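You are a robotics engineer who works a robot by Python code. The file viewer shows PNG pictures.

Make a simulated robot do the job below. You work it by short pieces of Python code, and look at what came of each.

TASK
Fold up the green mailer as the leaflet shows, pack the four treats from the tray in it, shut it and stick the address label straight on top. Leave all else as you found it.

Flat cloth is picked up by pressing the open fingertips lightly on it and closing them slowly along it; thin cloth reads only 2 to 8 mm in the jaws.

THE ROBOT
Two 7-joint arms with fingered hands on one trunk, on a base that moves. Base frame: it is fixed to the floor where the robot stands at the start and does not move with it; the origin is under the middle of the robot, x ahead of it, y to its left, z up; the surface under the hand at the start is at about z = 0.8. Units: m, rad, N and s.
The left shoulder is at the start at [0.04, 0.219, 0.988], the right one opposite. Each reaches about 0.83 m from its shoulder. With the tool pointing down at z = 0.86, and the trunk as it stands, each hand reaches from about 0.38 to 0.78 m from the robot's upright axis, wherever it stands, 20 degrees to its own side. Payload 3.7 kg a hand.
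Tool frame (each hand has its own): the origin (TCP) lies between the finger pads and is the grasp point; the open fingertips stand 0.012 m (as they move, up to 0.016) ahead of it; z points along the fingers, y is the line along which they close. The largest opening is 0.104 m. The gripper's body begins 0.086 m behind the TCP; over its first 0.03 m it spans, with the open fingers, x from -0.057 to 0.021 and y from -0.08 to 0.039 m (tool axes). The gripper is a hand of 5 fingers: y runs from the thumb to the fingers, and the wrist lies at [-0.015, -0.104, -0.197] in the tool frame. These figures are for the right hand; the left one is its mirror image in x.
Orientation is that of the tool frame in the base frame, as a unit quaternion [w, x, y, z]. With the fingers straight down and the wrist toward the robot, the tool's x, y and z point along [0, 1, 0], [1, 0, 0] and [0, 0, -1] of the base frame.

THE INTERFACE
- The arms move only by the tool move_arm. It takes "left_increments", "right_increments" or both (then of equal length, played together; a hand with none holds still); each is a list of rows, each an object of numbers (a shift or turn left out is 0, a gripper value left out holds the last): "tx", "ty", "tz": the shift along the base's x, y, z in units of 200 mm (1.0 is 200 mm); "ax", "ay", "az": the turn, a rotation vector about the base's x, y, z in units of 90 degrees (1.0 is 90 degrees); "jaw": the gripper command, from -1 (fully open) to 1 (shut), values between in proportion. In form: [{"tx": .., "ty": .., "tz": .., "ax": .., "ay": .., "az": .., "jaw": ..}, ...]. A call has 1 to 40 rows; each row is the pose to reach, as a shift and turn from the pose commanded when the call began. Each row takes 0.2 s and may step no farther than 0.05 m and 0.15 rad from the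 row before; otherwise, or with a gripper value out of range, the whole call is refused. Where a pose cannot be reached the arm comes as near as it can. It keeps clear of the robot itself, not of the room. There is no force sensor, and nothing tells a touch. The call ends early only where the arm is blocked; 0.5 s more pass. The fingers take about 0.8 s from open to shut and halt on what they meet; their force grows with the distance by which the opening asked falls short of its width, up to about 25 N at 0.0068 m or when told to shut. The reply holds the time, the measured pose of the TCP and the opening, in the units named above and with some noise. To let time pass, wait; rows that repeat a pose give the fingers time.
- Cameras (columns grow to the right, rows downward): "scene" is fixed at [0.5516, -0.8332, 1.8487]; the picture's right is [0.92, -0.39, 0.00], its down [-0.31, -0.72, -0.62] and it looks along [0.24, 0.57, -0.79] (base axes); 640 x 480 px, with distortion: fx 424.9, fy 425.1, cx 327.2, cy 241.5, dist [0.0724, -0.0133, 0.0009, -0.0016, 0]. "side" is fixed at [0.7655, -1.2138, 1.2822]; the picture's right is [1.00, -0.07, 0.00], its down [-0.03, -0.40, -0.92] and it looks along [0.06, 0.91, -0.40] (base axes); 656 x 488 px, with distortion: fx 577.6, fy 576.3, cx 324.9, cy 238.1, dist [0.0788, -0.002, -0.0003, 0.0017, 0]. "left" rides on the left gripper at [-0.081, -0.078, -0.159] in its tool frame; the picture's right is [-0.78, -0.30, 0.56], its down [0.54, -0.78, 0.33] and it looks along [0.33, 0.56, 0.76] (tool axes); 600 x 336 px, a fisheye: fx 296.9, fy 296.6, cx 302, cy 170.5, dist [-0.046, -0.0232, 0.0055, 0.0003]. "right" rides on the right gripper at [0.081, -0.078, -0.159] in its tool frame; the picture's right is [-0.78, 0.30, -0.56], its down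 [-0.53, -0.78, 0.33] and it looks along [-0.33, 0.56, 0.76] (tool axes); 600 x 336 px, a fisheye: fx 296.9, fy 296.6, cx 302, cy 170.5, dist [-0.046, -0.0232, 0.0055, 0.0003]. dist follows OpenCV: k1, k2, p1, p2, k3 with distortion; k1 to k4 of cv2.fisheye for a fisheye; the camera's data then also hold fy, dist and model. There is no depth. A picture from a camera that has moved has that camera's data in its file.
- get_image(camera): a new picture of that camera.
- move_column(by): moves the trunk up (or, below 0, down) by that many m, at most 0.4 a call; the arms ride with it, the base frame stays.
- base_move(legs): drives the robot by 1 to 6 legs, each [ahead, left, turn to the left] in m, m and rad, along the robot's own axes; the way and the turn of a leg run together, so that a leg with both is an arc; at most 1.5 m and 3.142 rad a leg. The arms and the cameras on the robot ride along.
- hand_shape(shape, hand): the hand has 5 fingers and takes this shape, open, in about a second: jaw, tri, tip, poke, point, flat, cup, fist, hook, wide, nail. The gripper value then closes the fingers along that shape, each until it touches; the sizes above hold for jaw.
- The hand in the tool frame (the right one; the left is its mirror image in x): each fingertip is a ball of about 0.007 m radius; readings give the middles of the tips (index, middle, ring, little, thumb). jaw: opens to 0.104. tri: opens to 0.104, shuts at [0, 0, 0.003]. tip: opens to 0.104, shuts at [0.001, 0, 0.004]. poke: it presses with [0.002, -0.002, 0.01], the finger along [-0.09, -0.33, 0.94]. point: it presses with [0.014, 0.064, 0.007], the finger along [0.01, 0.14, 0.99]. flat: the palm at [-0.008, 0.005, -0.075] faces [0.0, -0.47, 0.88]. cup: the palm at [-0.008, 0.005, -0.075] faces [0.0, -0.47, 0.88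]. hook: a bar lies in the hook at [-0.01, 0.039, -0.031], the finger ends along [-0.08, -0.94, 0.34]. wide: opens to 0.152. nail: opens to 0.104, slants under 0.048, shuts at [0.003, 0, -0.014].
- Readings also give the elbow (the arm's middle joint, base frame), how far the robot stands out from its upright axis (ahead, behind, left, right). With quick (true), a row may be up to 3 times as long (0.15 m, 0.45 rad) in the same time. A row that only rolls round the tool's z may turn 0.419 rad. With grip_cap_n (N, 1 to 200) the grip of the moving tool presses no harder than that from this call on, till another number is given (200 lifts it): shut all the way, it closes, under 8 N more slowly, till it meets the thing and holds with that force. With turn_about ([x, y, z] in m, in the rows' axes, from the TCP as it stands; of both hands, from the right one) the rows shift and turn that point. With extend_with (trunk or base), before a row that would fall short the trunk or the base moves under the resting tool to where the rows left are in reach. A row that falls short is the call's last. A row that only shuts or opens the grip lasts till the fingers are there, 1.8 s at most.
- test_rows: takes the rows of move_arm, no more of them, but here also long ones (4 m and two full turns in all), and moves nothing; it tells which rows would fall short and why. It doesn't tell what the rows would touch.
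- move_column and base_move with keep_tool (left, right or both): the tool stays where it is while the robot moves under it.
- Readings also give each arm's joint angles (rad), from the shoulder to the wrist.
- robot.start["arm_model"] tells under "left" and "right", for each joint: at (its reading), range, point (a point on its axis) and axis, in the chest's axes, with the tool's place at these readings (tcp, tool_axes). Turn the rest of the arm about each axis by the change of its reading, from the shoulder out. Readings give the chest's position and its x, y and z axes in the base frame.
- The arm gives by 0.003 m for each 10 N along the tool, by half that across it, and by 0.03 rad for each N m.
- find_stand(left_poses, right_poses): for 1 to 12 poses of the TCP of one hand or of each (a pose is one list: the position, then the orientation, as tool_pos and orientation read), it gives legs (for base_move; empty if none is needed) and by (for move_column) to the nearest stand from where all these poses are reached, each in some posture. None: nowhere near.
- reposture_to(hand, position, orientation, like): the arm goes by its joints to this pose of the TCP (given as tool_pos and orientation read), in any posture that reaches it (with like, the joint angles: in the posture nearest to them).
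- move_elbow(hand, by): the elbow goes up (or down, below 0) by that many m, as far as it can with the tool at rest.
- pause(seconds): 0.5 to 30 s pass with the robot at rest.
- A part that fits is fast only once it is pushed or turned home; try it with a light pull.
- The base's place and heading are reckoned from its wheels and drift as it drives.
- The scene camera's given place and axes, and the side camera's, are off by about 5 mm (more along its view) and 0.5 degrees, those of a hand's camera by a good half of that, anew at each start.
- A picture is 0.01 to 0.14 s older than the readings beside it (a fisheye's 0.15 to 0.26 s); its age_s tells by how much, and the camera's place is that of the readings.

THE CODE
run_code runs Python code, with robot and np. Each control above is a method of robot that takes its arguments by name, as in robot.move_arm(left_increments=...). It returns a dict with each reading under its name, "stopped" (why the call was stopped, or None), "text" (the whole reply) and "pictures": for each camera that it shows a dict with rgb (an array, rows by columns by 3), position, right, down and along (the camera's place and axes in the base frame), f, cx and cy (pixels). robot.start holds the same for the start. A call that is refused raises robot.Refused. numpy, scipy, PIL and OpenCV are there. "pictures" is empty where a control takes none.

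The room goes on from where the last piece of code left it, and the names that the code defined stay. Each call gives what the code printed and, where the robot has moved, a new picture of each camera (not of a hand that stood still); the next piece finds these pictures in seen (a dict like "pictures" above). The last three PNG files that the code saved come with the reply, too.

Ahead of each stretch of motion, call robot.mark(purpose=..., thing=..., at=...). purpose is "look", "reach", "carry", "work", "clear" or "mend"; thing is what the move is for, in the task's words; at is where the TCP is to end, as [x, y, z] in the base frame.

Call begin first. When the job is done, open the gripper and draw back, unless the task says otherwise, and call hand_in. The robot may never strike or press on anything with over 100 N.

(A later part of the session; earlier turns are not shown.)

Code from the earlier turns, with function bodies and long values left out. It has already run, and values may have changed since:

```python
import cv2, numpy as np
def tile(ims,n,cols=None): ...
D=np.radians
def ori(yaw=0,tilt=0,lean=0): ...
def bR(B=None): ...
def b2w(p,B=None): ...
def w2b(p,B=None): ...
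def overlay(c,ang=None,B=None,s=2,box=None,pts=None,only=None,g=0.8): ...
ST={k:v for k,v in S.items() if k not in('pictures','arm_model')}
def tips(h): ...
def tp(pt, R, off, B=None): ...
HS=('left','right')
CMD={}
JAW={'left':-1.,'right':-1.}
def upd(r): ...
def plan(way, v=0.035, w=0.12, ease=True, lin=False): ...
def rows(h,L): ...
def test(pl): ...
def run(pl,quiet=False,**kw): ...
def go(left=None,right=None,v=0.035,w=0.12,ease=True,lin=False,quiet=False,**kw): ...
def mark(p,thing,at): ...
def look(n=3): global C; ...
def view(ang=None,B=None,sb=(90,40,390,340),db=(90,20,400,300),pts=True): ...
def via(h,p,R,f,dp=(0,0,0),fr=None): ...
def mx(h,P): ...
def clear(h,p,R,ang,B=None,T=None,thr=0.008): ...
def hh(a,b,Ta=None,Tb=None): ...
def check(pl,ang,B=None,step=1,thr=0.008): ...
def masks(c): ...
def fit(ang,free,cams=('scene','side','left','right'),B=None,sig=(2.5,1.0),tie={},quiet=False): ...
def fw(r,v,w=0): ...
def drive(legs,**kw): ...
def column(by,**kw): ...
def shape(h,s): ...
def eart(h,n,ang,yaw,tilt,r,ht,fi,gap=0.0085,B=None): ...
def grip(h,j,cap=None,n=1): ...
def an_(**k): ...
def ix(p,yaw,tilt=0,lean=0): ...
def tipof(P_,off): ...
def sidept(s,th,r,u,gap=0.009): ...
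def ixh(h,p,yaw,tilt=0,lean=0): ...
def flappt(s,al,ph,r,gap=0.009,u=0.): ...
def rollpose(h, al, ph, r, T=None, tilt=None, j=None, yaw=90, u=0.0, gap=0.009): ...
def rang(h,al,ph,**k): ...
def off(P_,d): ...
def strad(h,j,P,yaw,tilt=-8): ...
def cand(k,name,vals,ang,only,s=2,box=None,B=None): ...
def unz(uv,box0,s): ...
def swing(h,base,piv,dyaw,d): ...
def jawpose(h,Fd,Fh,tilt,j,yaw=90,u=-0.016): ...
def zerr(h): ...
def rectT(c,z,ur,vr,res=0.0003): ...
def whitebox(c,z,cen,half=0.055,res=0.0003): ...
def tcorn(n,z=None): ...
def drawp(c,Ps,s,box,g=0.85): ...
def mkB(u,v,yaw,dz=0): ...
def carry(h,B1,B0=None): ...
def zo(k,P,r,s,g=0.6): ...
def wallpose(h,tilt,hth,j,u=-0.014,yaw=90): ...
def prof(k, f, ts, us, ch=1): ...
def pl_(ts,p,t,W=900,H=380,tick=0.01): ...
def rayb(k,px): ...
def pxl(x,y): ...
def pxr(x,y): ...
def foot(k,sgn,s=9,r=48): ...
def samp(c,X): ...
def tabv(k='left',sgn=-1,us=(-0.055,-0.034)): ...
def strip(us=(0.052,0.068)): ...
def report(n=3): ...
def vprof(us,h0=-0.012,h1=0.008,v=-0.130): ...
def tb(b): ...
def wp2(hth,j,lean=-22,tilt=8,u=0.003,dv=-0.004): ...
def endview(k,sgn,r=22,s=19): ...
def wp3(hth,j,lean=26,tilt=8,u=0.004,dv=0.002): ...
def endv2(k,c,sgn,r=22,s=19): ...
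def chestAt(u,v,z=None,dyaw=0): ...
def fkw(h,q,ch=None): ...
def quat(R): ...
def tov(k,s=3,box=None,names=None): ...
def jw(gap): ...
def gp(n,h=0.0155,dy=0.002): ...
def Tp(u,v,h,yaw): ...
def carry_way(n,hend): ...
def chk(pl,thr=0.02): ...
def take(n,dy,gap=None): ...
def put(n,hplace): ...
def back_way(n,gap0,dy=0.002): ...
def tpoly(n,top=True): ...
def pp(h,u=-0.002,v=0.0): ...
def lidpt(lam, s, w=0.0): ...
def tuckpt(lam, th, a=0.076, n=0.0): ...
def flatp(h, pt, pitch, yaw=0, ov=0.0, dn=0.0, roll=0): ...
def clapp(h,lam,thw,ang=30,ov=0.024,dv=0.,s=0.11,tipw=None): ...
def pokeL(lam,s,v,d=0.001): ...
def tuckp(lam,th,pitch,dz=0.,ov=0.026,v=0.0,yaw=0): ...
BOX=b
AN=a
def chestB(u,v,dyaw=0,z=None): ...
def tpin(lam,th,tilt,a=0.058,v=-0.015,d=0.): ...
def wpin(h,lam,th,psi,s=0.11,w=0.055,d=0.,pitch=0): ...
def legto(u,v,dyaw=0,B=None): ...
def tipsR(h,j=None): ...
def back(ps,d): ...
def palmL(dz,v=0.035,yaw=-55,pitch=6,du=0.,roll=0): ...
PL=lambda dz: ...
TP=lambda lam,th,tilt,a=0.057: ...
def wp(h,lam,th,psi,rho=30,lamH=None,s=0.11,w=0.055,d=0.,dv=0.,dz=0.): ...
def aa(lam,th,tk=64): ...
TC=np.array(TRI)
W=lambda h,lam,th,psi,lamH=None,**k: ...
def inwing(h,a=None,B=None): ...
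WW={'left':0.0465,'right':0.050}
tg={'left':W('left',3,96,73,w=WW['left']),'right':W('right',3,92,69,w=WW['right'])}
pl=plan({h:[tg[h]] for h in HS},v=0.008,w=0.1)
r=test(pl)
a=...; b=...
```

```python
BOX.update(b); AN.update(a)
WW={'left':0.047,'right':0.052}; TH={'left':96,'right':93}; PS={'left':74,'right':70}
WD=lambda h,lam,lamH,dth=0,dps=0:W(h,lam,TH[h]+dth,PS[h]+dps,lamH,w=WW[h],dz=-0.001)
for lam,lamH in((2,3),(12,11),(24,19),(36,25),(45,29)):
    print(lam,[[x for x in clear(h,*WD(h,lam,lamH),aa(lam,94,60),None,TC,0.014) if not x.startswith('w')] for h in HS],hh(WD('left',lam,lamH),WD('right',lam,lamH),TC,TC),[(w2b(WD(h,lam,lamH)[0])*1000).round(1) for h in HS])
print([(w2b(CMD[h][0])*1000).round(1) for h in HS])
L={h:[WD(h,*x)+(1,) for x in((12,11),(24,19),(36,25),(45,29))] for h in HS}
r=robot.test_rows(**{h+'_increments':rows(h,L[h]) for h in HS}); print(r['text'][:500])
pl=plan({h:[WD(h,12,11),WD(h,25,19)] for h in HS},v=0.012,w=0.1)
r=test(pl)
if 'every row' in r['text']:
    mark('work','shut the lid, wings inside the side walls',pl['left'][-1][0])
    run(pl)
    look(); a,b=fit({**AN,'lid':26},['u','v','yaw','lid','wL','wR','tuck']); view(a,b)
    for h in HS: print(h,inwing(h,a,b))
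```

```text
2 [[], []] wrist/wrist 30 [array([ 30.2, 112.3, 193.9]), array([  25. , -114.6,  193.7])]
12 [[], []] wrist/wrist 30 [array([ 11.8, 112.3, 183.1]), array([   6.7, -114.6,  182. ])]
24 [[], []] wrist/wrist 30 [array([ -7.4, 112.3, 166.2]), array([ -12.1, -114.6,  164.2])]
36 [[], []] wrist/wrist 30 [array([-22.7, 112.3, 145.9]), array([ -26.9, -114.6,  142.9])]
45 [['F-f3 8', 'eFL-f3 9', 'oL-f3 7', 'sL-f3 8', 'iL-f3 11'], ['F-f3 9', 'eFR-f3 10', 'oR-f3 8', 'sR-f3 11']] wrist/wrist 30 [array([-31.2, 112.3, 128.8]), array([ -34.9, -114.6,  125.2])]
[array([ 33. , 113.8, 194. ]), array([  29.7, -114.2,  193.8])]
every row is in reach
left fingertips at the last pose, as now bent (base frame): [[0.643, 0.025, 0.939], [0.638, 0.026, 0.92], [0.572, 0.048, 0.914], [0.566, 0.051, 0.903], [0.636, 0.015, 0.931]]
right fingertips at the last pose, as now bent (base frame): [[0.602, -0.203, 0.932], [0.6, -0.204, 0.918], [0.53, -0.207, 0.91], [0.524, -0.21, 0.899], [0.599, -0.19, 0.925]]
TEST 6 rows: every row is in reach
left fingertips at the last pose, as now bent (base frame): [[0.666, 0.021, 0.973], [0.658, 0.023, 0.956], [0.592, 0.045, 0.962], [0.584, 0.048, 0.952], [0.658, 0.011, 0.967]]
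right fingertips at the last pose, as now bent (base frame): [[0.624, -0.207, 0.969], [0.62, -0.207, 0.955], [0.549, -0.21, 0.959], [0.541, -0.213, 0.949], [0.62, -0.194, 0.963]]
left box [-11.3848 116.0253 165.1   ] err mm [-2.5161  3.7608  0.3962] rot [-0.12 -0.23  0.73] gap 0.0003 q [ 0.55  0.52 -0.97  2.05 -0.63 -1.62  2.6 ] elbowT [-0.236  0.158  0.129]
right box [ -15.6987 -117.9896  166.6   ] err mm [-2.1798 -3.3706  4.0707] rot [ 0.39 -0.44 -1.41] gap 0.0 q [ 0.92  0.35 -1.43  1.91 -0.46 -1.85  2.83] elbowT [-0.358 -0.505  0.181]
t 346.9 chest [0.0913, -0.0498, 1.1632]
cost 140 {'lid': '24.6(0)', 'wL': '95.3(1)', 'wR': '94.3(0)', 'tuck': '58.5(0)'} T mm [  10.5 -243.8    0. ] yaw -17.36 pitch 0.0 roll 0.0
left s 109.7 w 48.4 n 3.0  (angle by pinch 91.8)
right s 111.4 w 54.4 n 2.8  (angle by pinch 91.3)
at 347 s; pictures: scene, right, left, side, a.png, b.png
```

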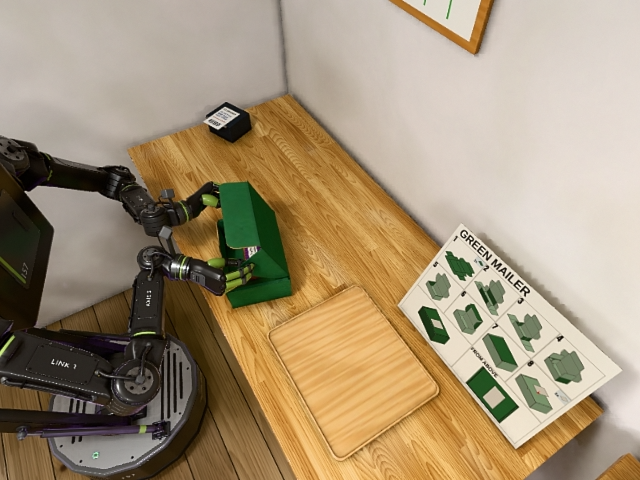

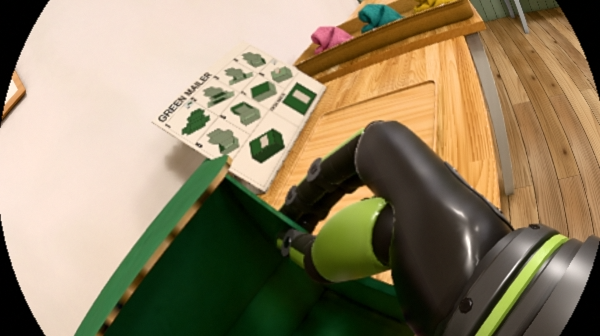

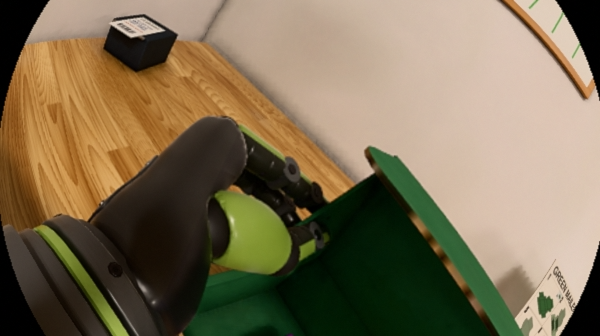

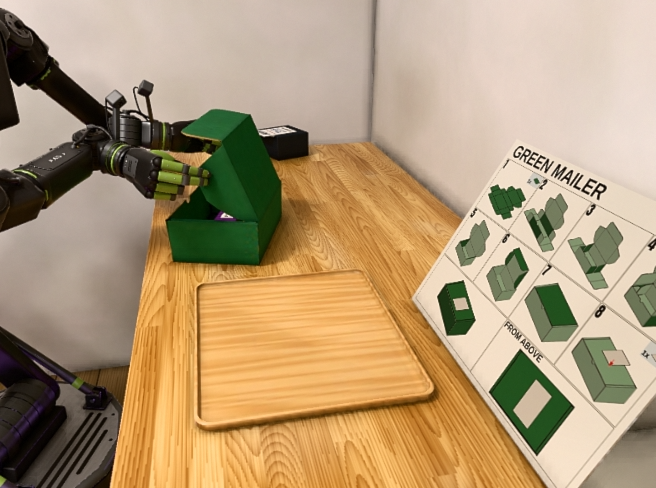

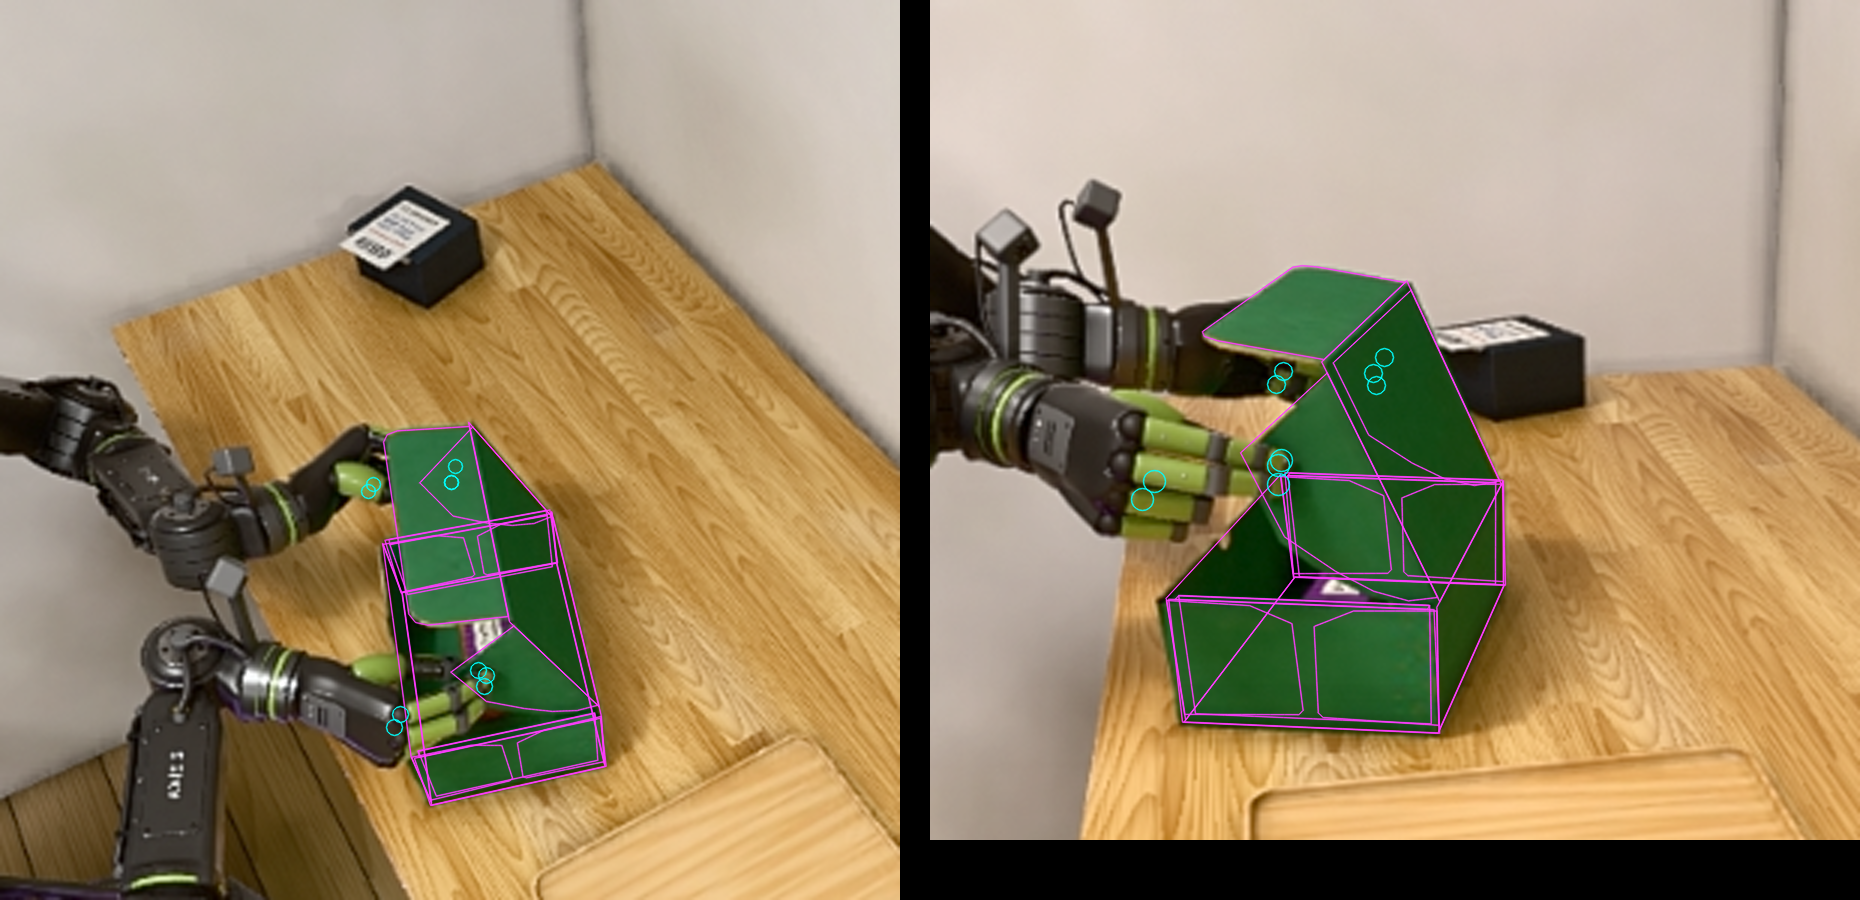

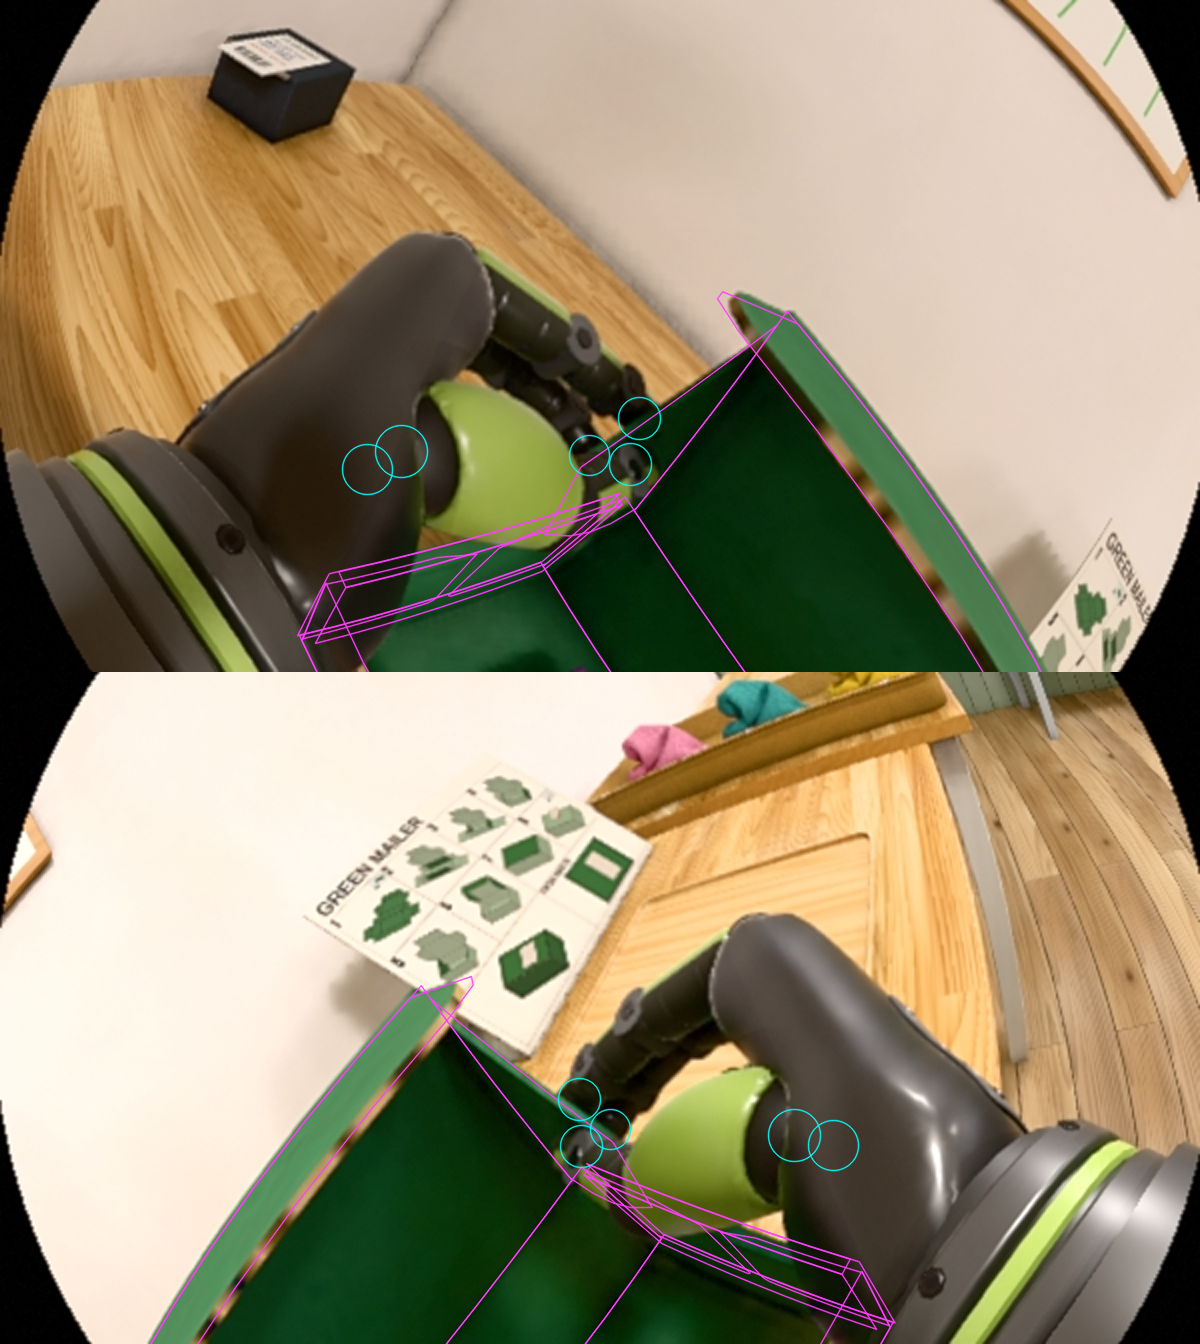

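```python
BOX.update(b); AN.update(a)
WW={'left':0.048,'right':0.054}; SS=0.1105
pl=plan({h:[WD(h,35,24),WD(h,45,27,0,-1)] for h in HS},v=0.011,w=0.1)
for h in HS: print([x for x in clear(h,*pl[h][-1][:2],aa(44,94,59),None,TC,0.014) if not x.startswith('w')])
r=test(pl)
if 'every row' in r['text']:
    mark('work','shut the lid, wings inside the side walls',pl['left'][-1][0])
    run(pl)
    look(); a,b=fit({**AN,'lid':45},['u','v','yaw','lid','tuck']); view(a,b)
    for h in HS: print(h,inwing(h,a,b))
```

```text
['F-f3 9', 'eFL-f3 11', 'oL-f3 9', 'sL-f3 10', 'iL-f3 13']
['F-f3 11', 'eFR-f3 12', 'oR-f3 10', 'sR-f3 12']
TEST 6 rows: every row is in reach
left fingertips at the last pose, as now bent (base frame): [[0.64, 0.025, 0.941], [0.635, 0.027, 0.921], [0.568, 0.049, 0.915], [0.562, 0.052, 0.904], [0.632, 0.014, 0.932]]
right fingertips at the last pose, as now bent (base frame): [[0.598, -0.204, 0.932], [0.597, -0.204, 0.917], [0.526, -0.208, 0.911], [0.519, -0.211, 0.9], [0.594, -0.191, 0.924]]
left box [-33.7917 115.7002 130.9   ] err mm [-2.225   3.4991  3.0536] rot [-0.53 -0.45  1.  ] gap 0.0003 q [ 0.43  0.55 -1.06  1.99 -0.89 -1.55  2.83] elbowT [-0.262  0.179  0.116]
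right box [ -37.923  -117.3093  130.    ] err mm [-2.0298 -2.7548  6.5045] rot [ 0.71 -0.71 -1.32] gap 0.0 q [ 0.67  0.35 -1.38  1.85 -0.83 -1.72  2.88] elbowT [-0.41  -0.488  0.131]
t 348.6 chest [0.0895, -0.0511, 1.1646]
cost 103 {'lid': '45.2(0)', 'tuck': '56.5(0)'} T mm [   8.8 -243.5    0. ] yaw -17.46 pitch 0.0 roll 0.0
left s 110.8 w 48.6 n 2.6  (angle by pinch 92.3)
right s 113.5 w 53.5 n 2.5  (angle by pinch 91.6)
at 349 s; pictures: scene, right, left, side, a.png, b.png
```

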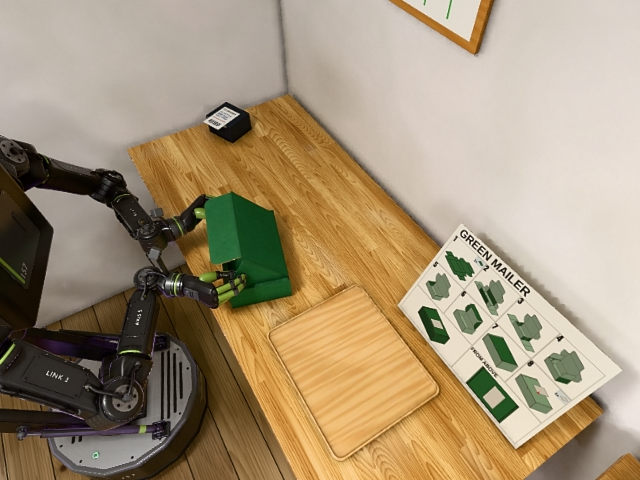

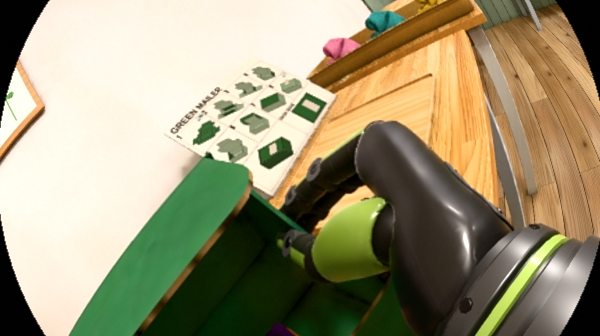

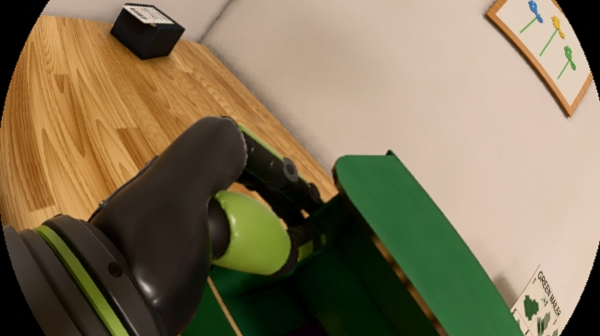

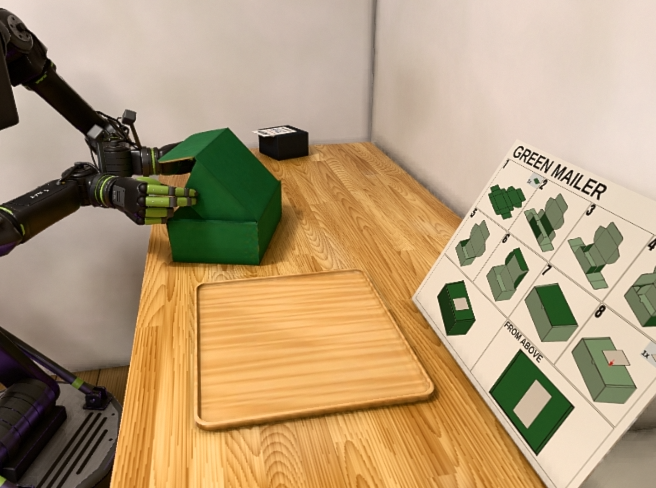

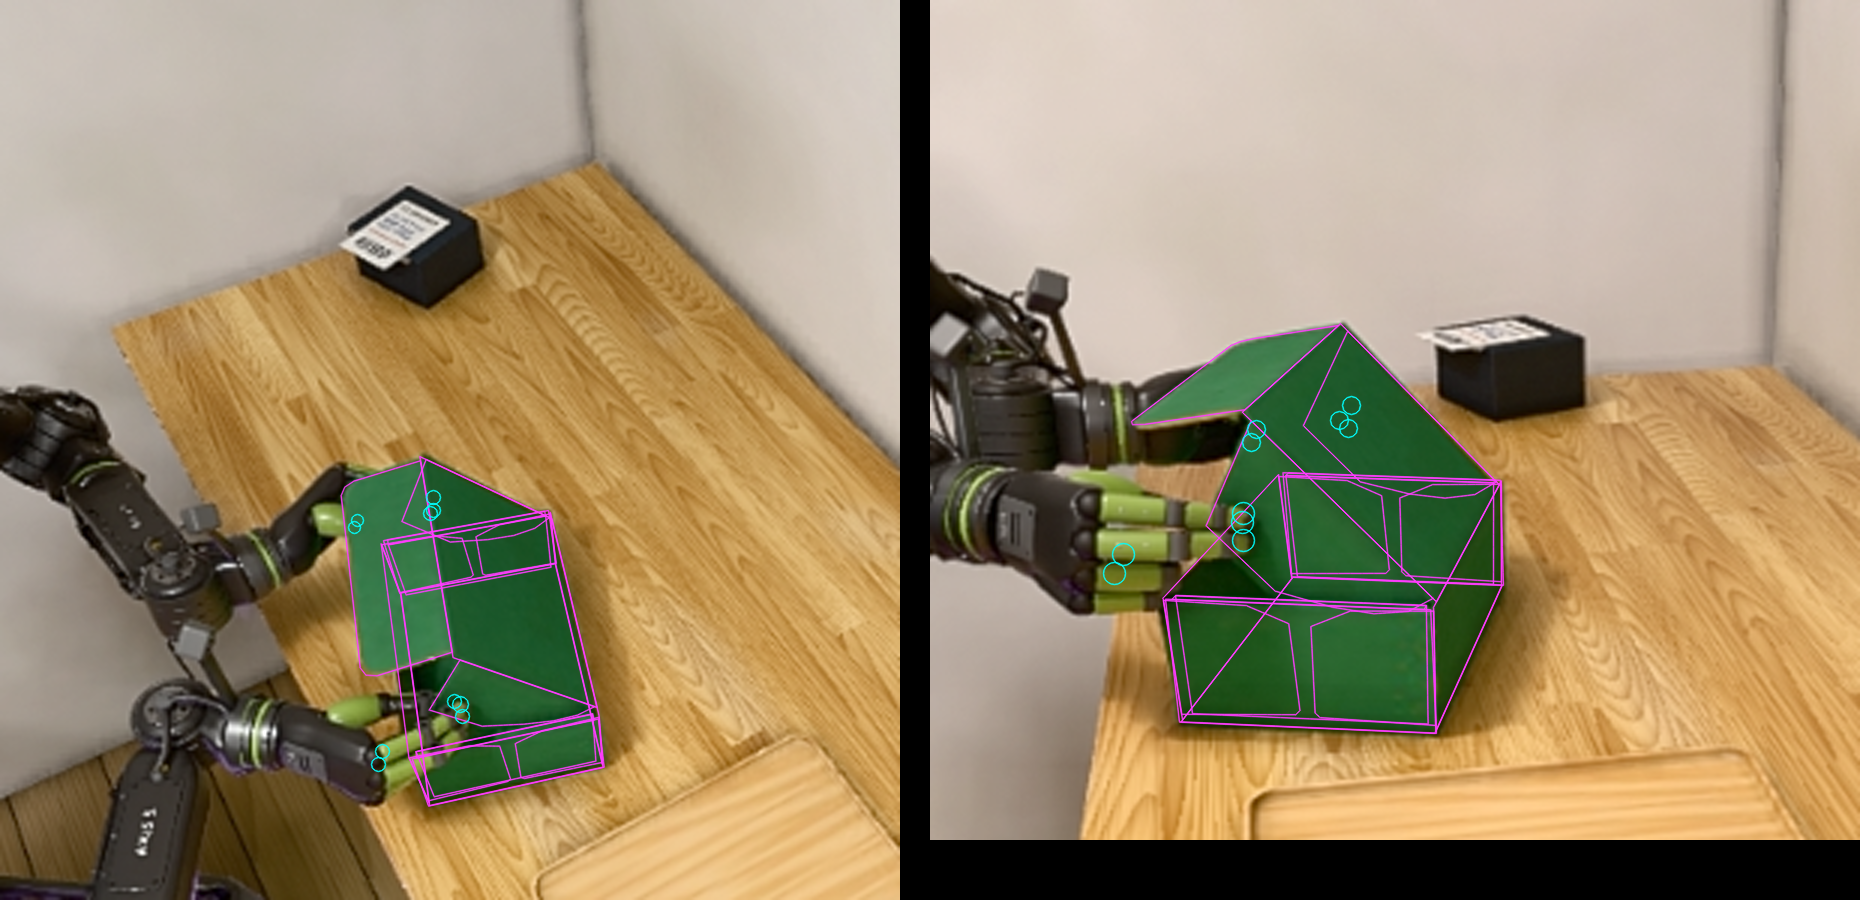

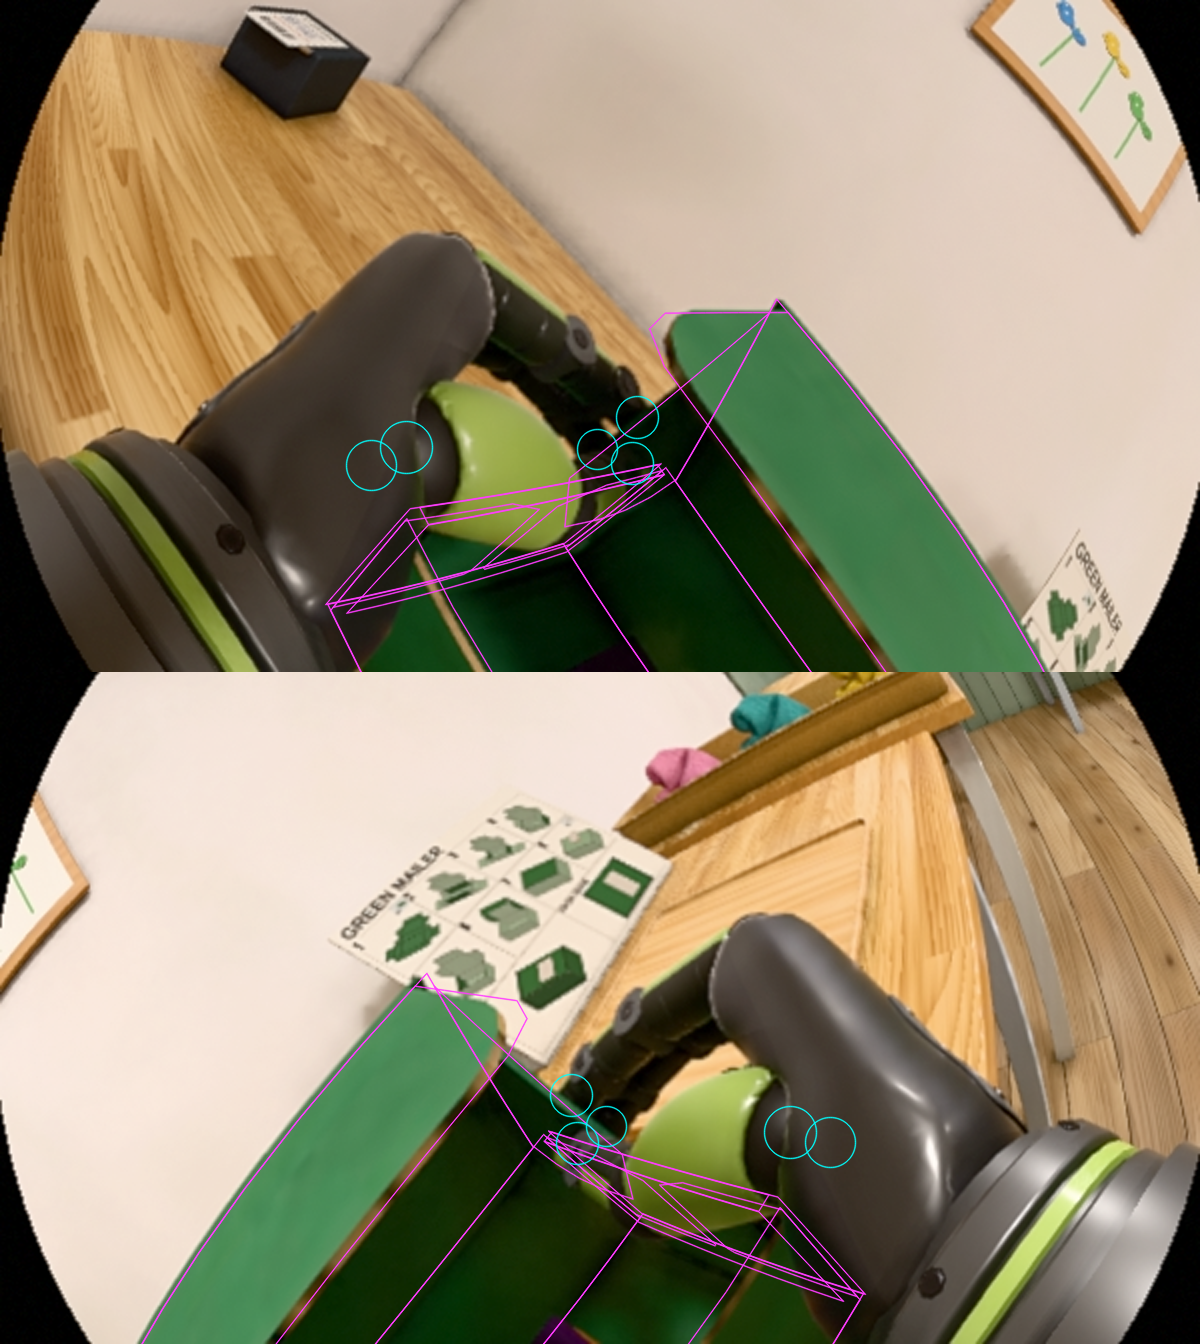

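```python
BOX.update(b); AN.update(a)
tile([overlay(C['side'],None,s=7,box=(160,150,300,275),g=0.55),overlay(C['scene'],None,s=7,box=(190,185,310,315),g=0.55)],'a.png')
tile([overlay(C['left'],None,s=4,box=(180,140,420,336),g=0.45),overlay(C['right'],None,s=4,box=(180,140,420,336),g=0.45)],'b.png')
def lidpress(h,lam,s,gap=0.,v=0.005,yaw=-70,tilt=15,lean=0,T=None):
    T=TC if T is None else T; R=ori(yaw,tilt,lean); n=np.array([np.cos(D(lam)),0,np.sin(D(lam))]); X=mx(h,T[[0,1,4]])@R.T
    k=(X@n).argmin(); q=lidpt(lam,s,-(0.0015+0.007+gap)); return tp([q[0],v,q[1]],R,mx(h,T[[0,1,4]])[k])
lam=AN['lid']-1.5
LP=lidpress('left',lam,0.088,0.008)
print(w2b(LP[0]),clear('left',*LP,AN,None,TC,0.03))
p0,R0=CMD['left']
wl=[(p0+bR()@[0,0.004,0.002],R0,0.45),(back((p0,R0),0.03)[0]+bR()@[0,0.008,0.006],R0,0.15),(back((p0,R0),0.07)[0]+bR()@[0,0.045,0.02],via('left',*LP,0.1)[1],0.3),
    (b2w([-0.09,0.175,0.215]),via('left',*LP,0.45)[1],0.7),(b2w([-0.025,0.10,0.25]),via('left',*LP,0.8)[1],0.95),(LP[0]+bR()@[0.012,0.012,0.04],LP[1],0.95),LP+(0.95,)]
pl=plan({'left':wl},v=0.035,w=0.13)
check(pl,AN,thr=0.02); r=test(pl)
```

```text
[ 0.037  -0.0024  0.1642] ['lid-th 7']
0 wrist/wrist 39  l:['F-f3 10', 'eFL-f3 12', 'wL-th 3', 'oL-f3 9', 'sL-f3 11', 'iL-f3 14']
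1 wrist/wrist 48  l:['wL-th 5']
2 wrist/wrist 91  l:[]
3 wrist/wrist 143  l:[]
4 wrist/wrist 166  l:[]
5 cam/cam 182  l:[]
6 cam/cam 194  l:[]
7 cam/cam 206  l:[]
8 cam/cam 218  l:[]
9 th/cam 226  l:[]
10 th/cam 229  l:[]
11 th/cam 229  l:[]
12 th/cam 228  l:[]
13 f0/cam 224  l:[]
14 f0/cam 218  l:[]
15 f0/cam 214  l:[]
16 f0/cam 211  l:[]
17 f0/th 206  l:[]
18 f0/th 183  l:[]
19 f0/th 159  l:[]
20 f0/th 140  l:[]
21 f0/th 117  l:[]
22 f0/th 104  l:['lid-th 7']
TEST 23 rows: every row is in reach
left fingertips at the last pose, as now bent (base frame): [[0.672, -0.111, 0.963], [0.69, -0.106, 0.964], [0.7, -0.077, 1.029], [0.711, -0.072, 1.034], [0.678, -0.096, 0.962]]
at 349 s; pictures: scene, side, a.png, b.png
```

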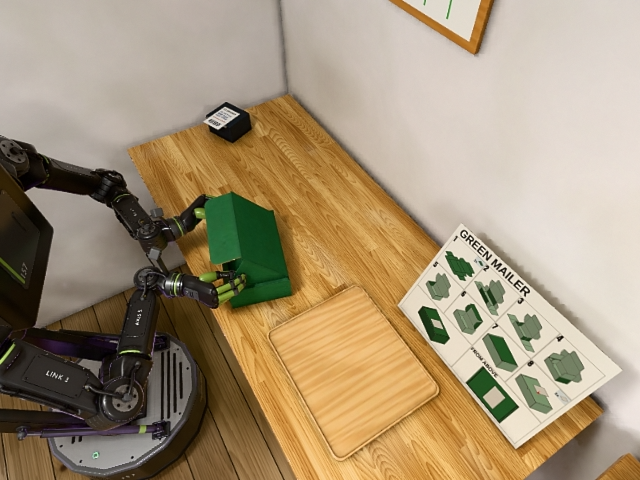

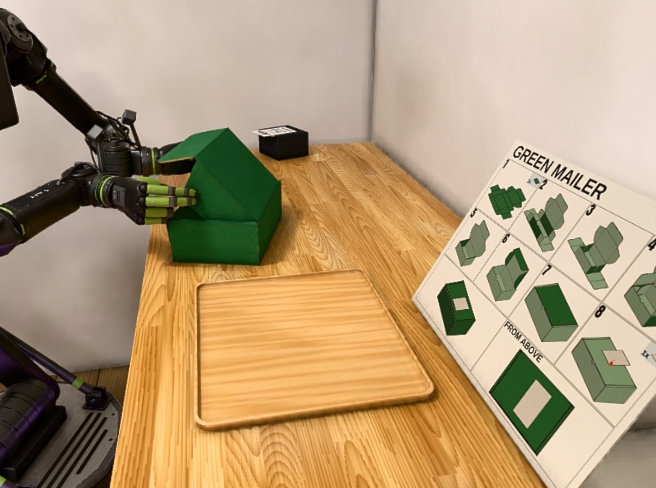

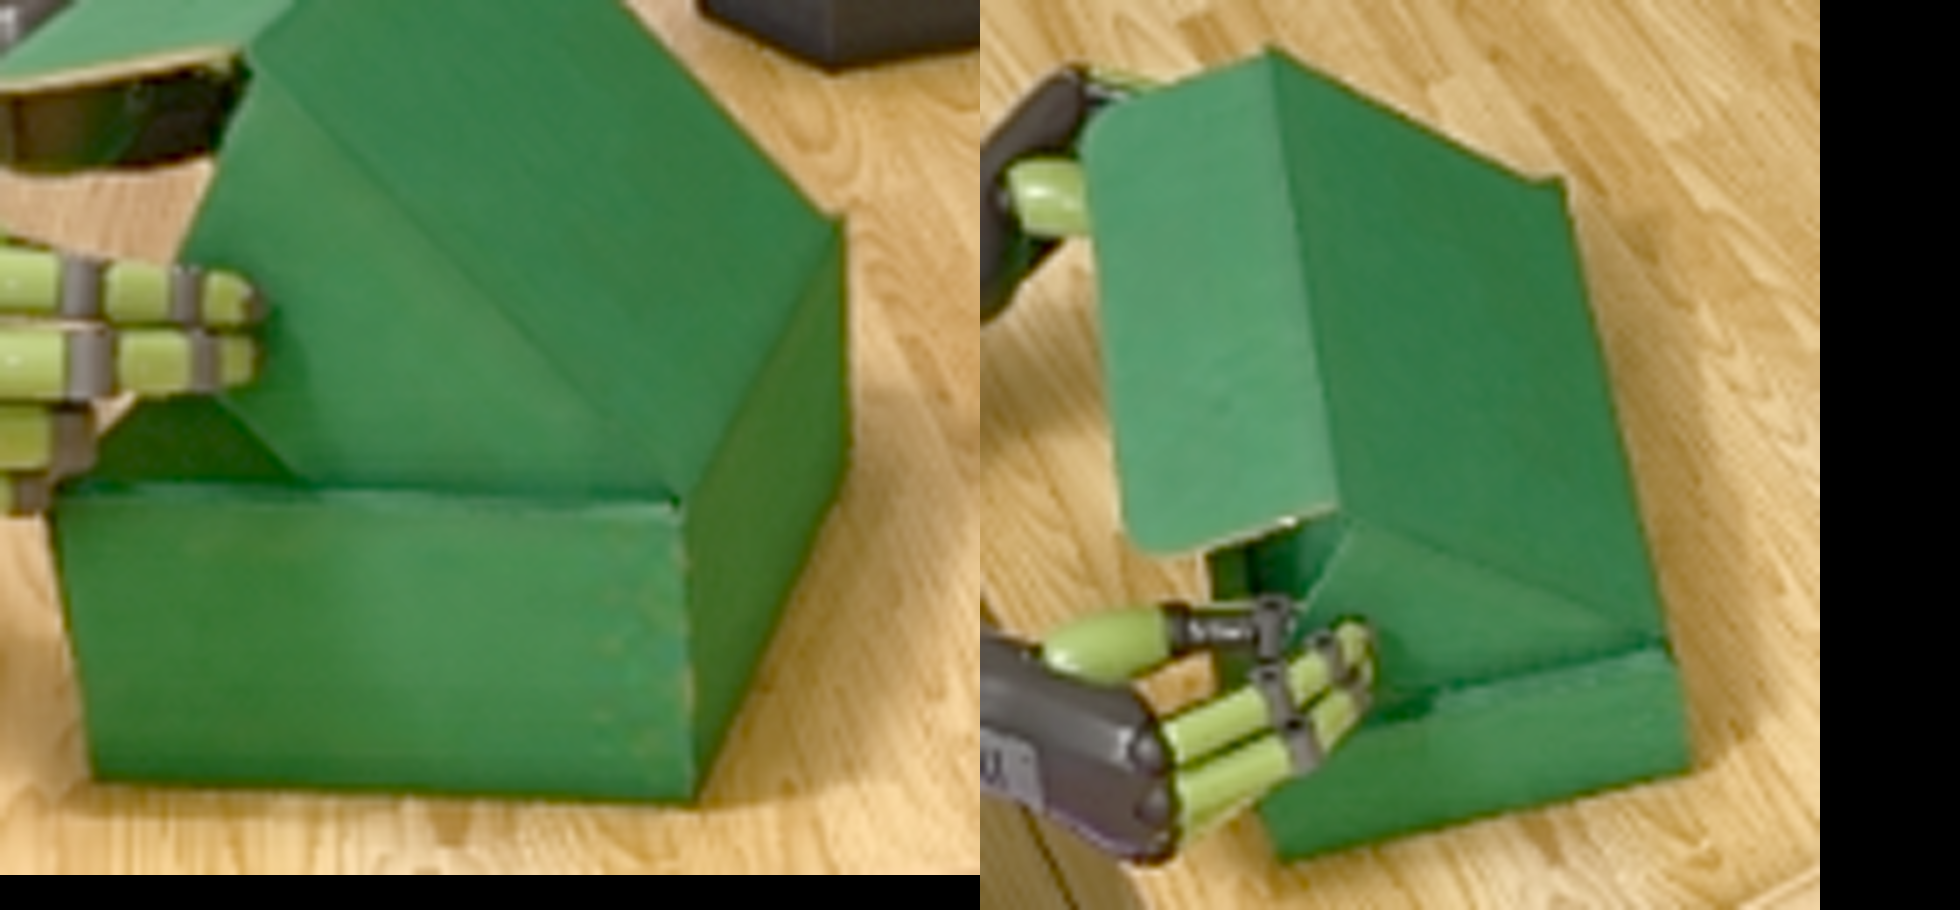

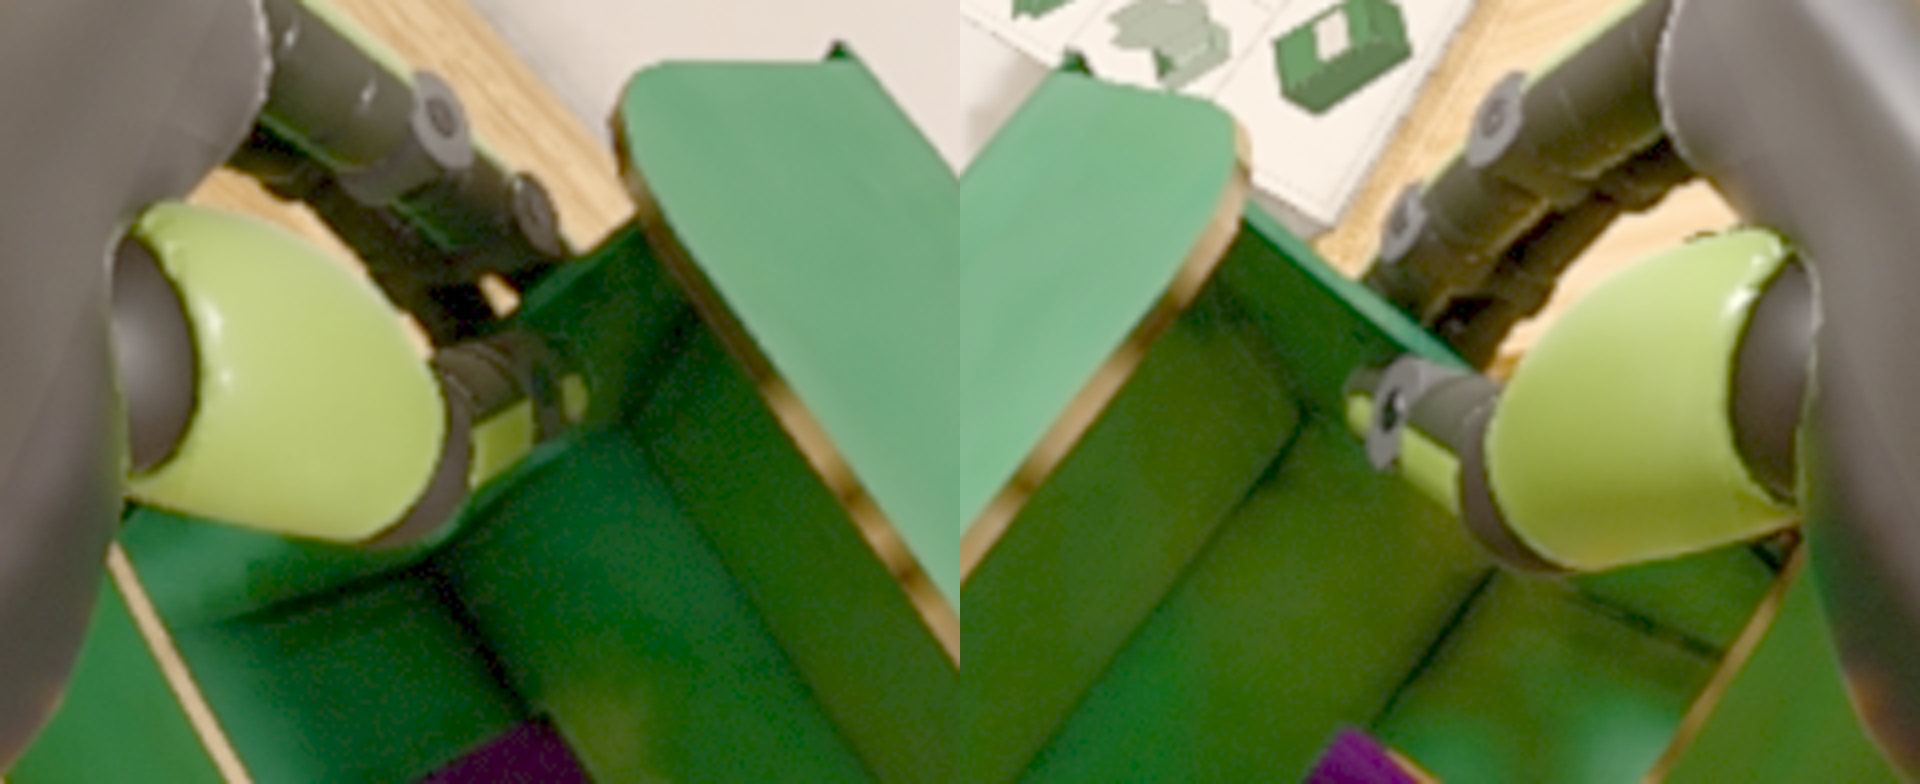

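```python
pr,Rr=CMD['right']
mark('clear','left wing of the lid',wl[2][0])
go(left=[(p0+bR()@[0,0.003,0.002],R0,0.7),(p0+bR()@[0,0.004,0.002],R0,0.3),wl[1],wl[2]],right=[(pr+bR()@[0,-0.002,0.001],Rr),(pr+bR()@[0,-0.003,0.002],Rr),(pr+bR()@[0,-0.003,0.002],Rr),(pr+bR()@[0,-0.003,0.002],Rr)],v=0.022,w=0.1)
look(); a,b=fit({**AN,'wL':87},['u','v','yaw','lid','tuck','wL']); view(a,b); print(inwing('right',a,b))
```

```text
left box [-99.9155 173.2266 161.9   ] err mm [-2.7293 -0.8163  3.174 ] rot [-0.11  0.29  0.1 ] gap 0.0344 q [ 0.3   1.   -1.06  2.33 -0.88 -1.42  2.84] elbowT [-0.285  0.298  0.188]
right box [ -34.6079 -116.9983  128.2   ] err mm [-0.6266  0.3641  2.7045] rot [ 0.72 -0.47 -0.53] gap 0.0 q [ 0.64  0.36 -1.34  1.86 -0.85 -1.68  2.85] elbowT [-0.421 -0.485  0.12 ]
t 350.3 chest [0.0907, -0.0511, 1.1639]
cost 83 {'lid': '44.3(0)', 'tuck': '58.8(0)', 'wL': '87.7(23)'} T mm [   6.1 -236.7    0. ] yaw -14.76 pitch 0.0 roll 0.0
s 111.6 w 55.7 n 5.5  (angle by pinch 88.6)
at 350 s; pictures: scene, left, side, a.png, b.png
```

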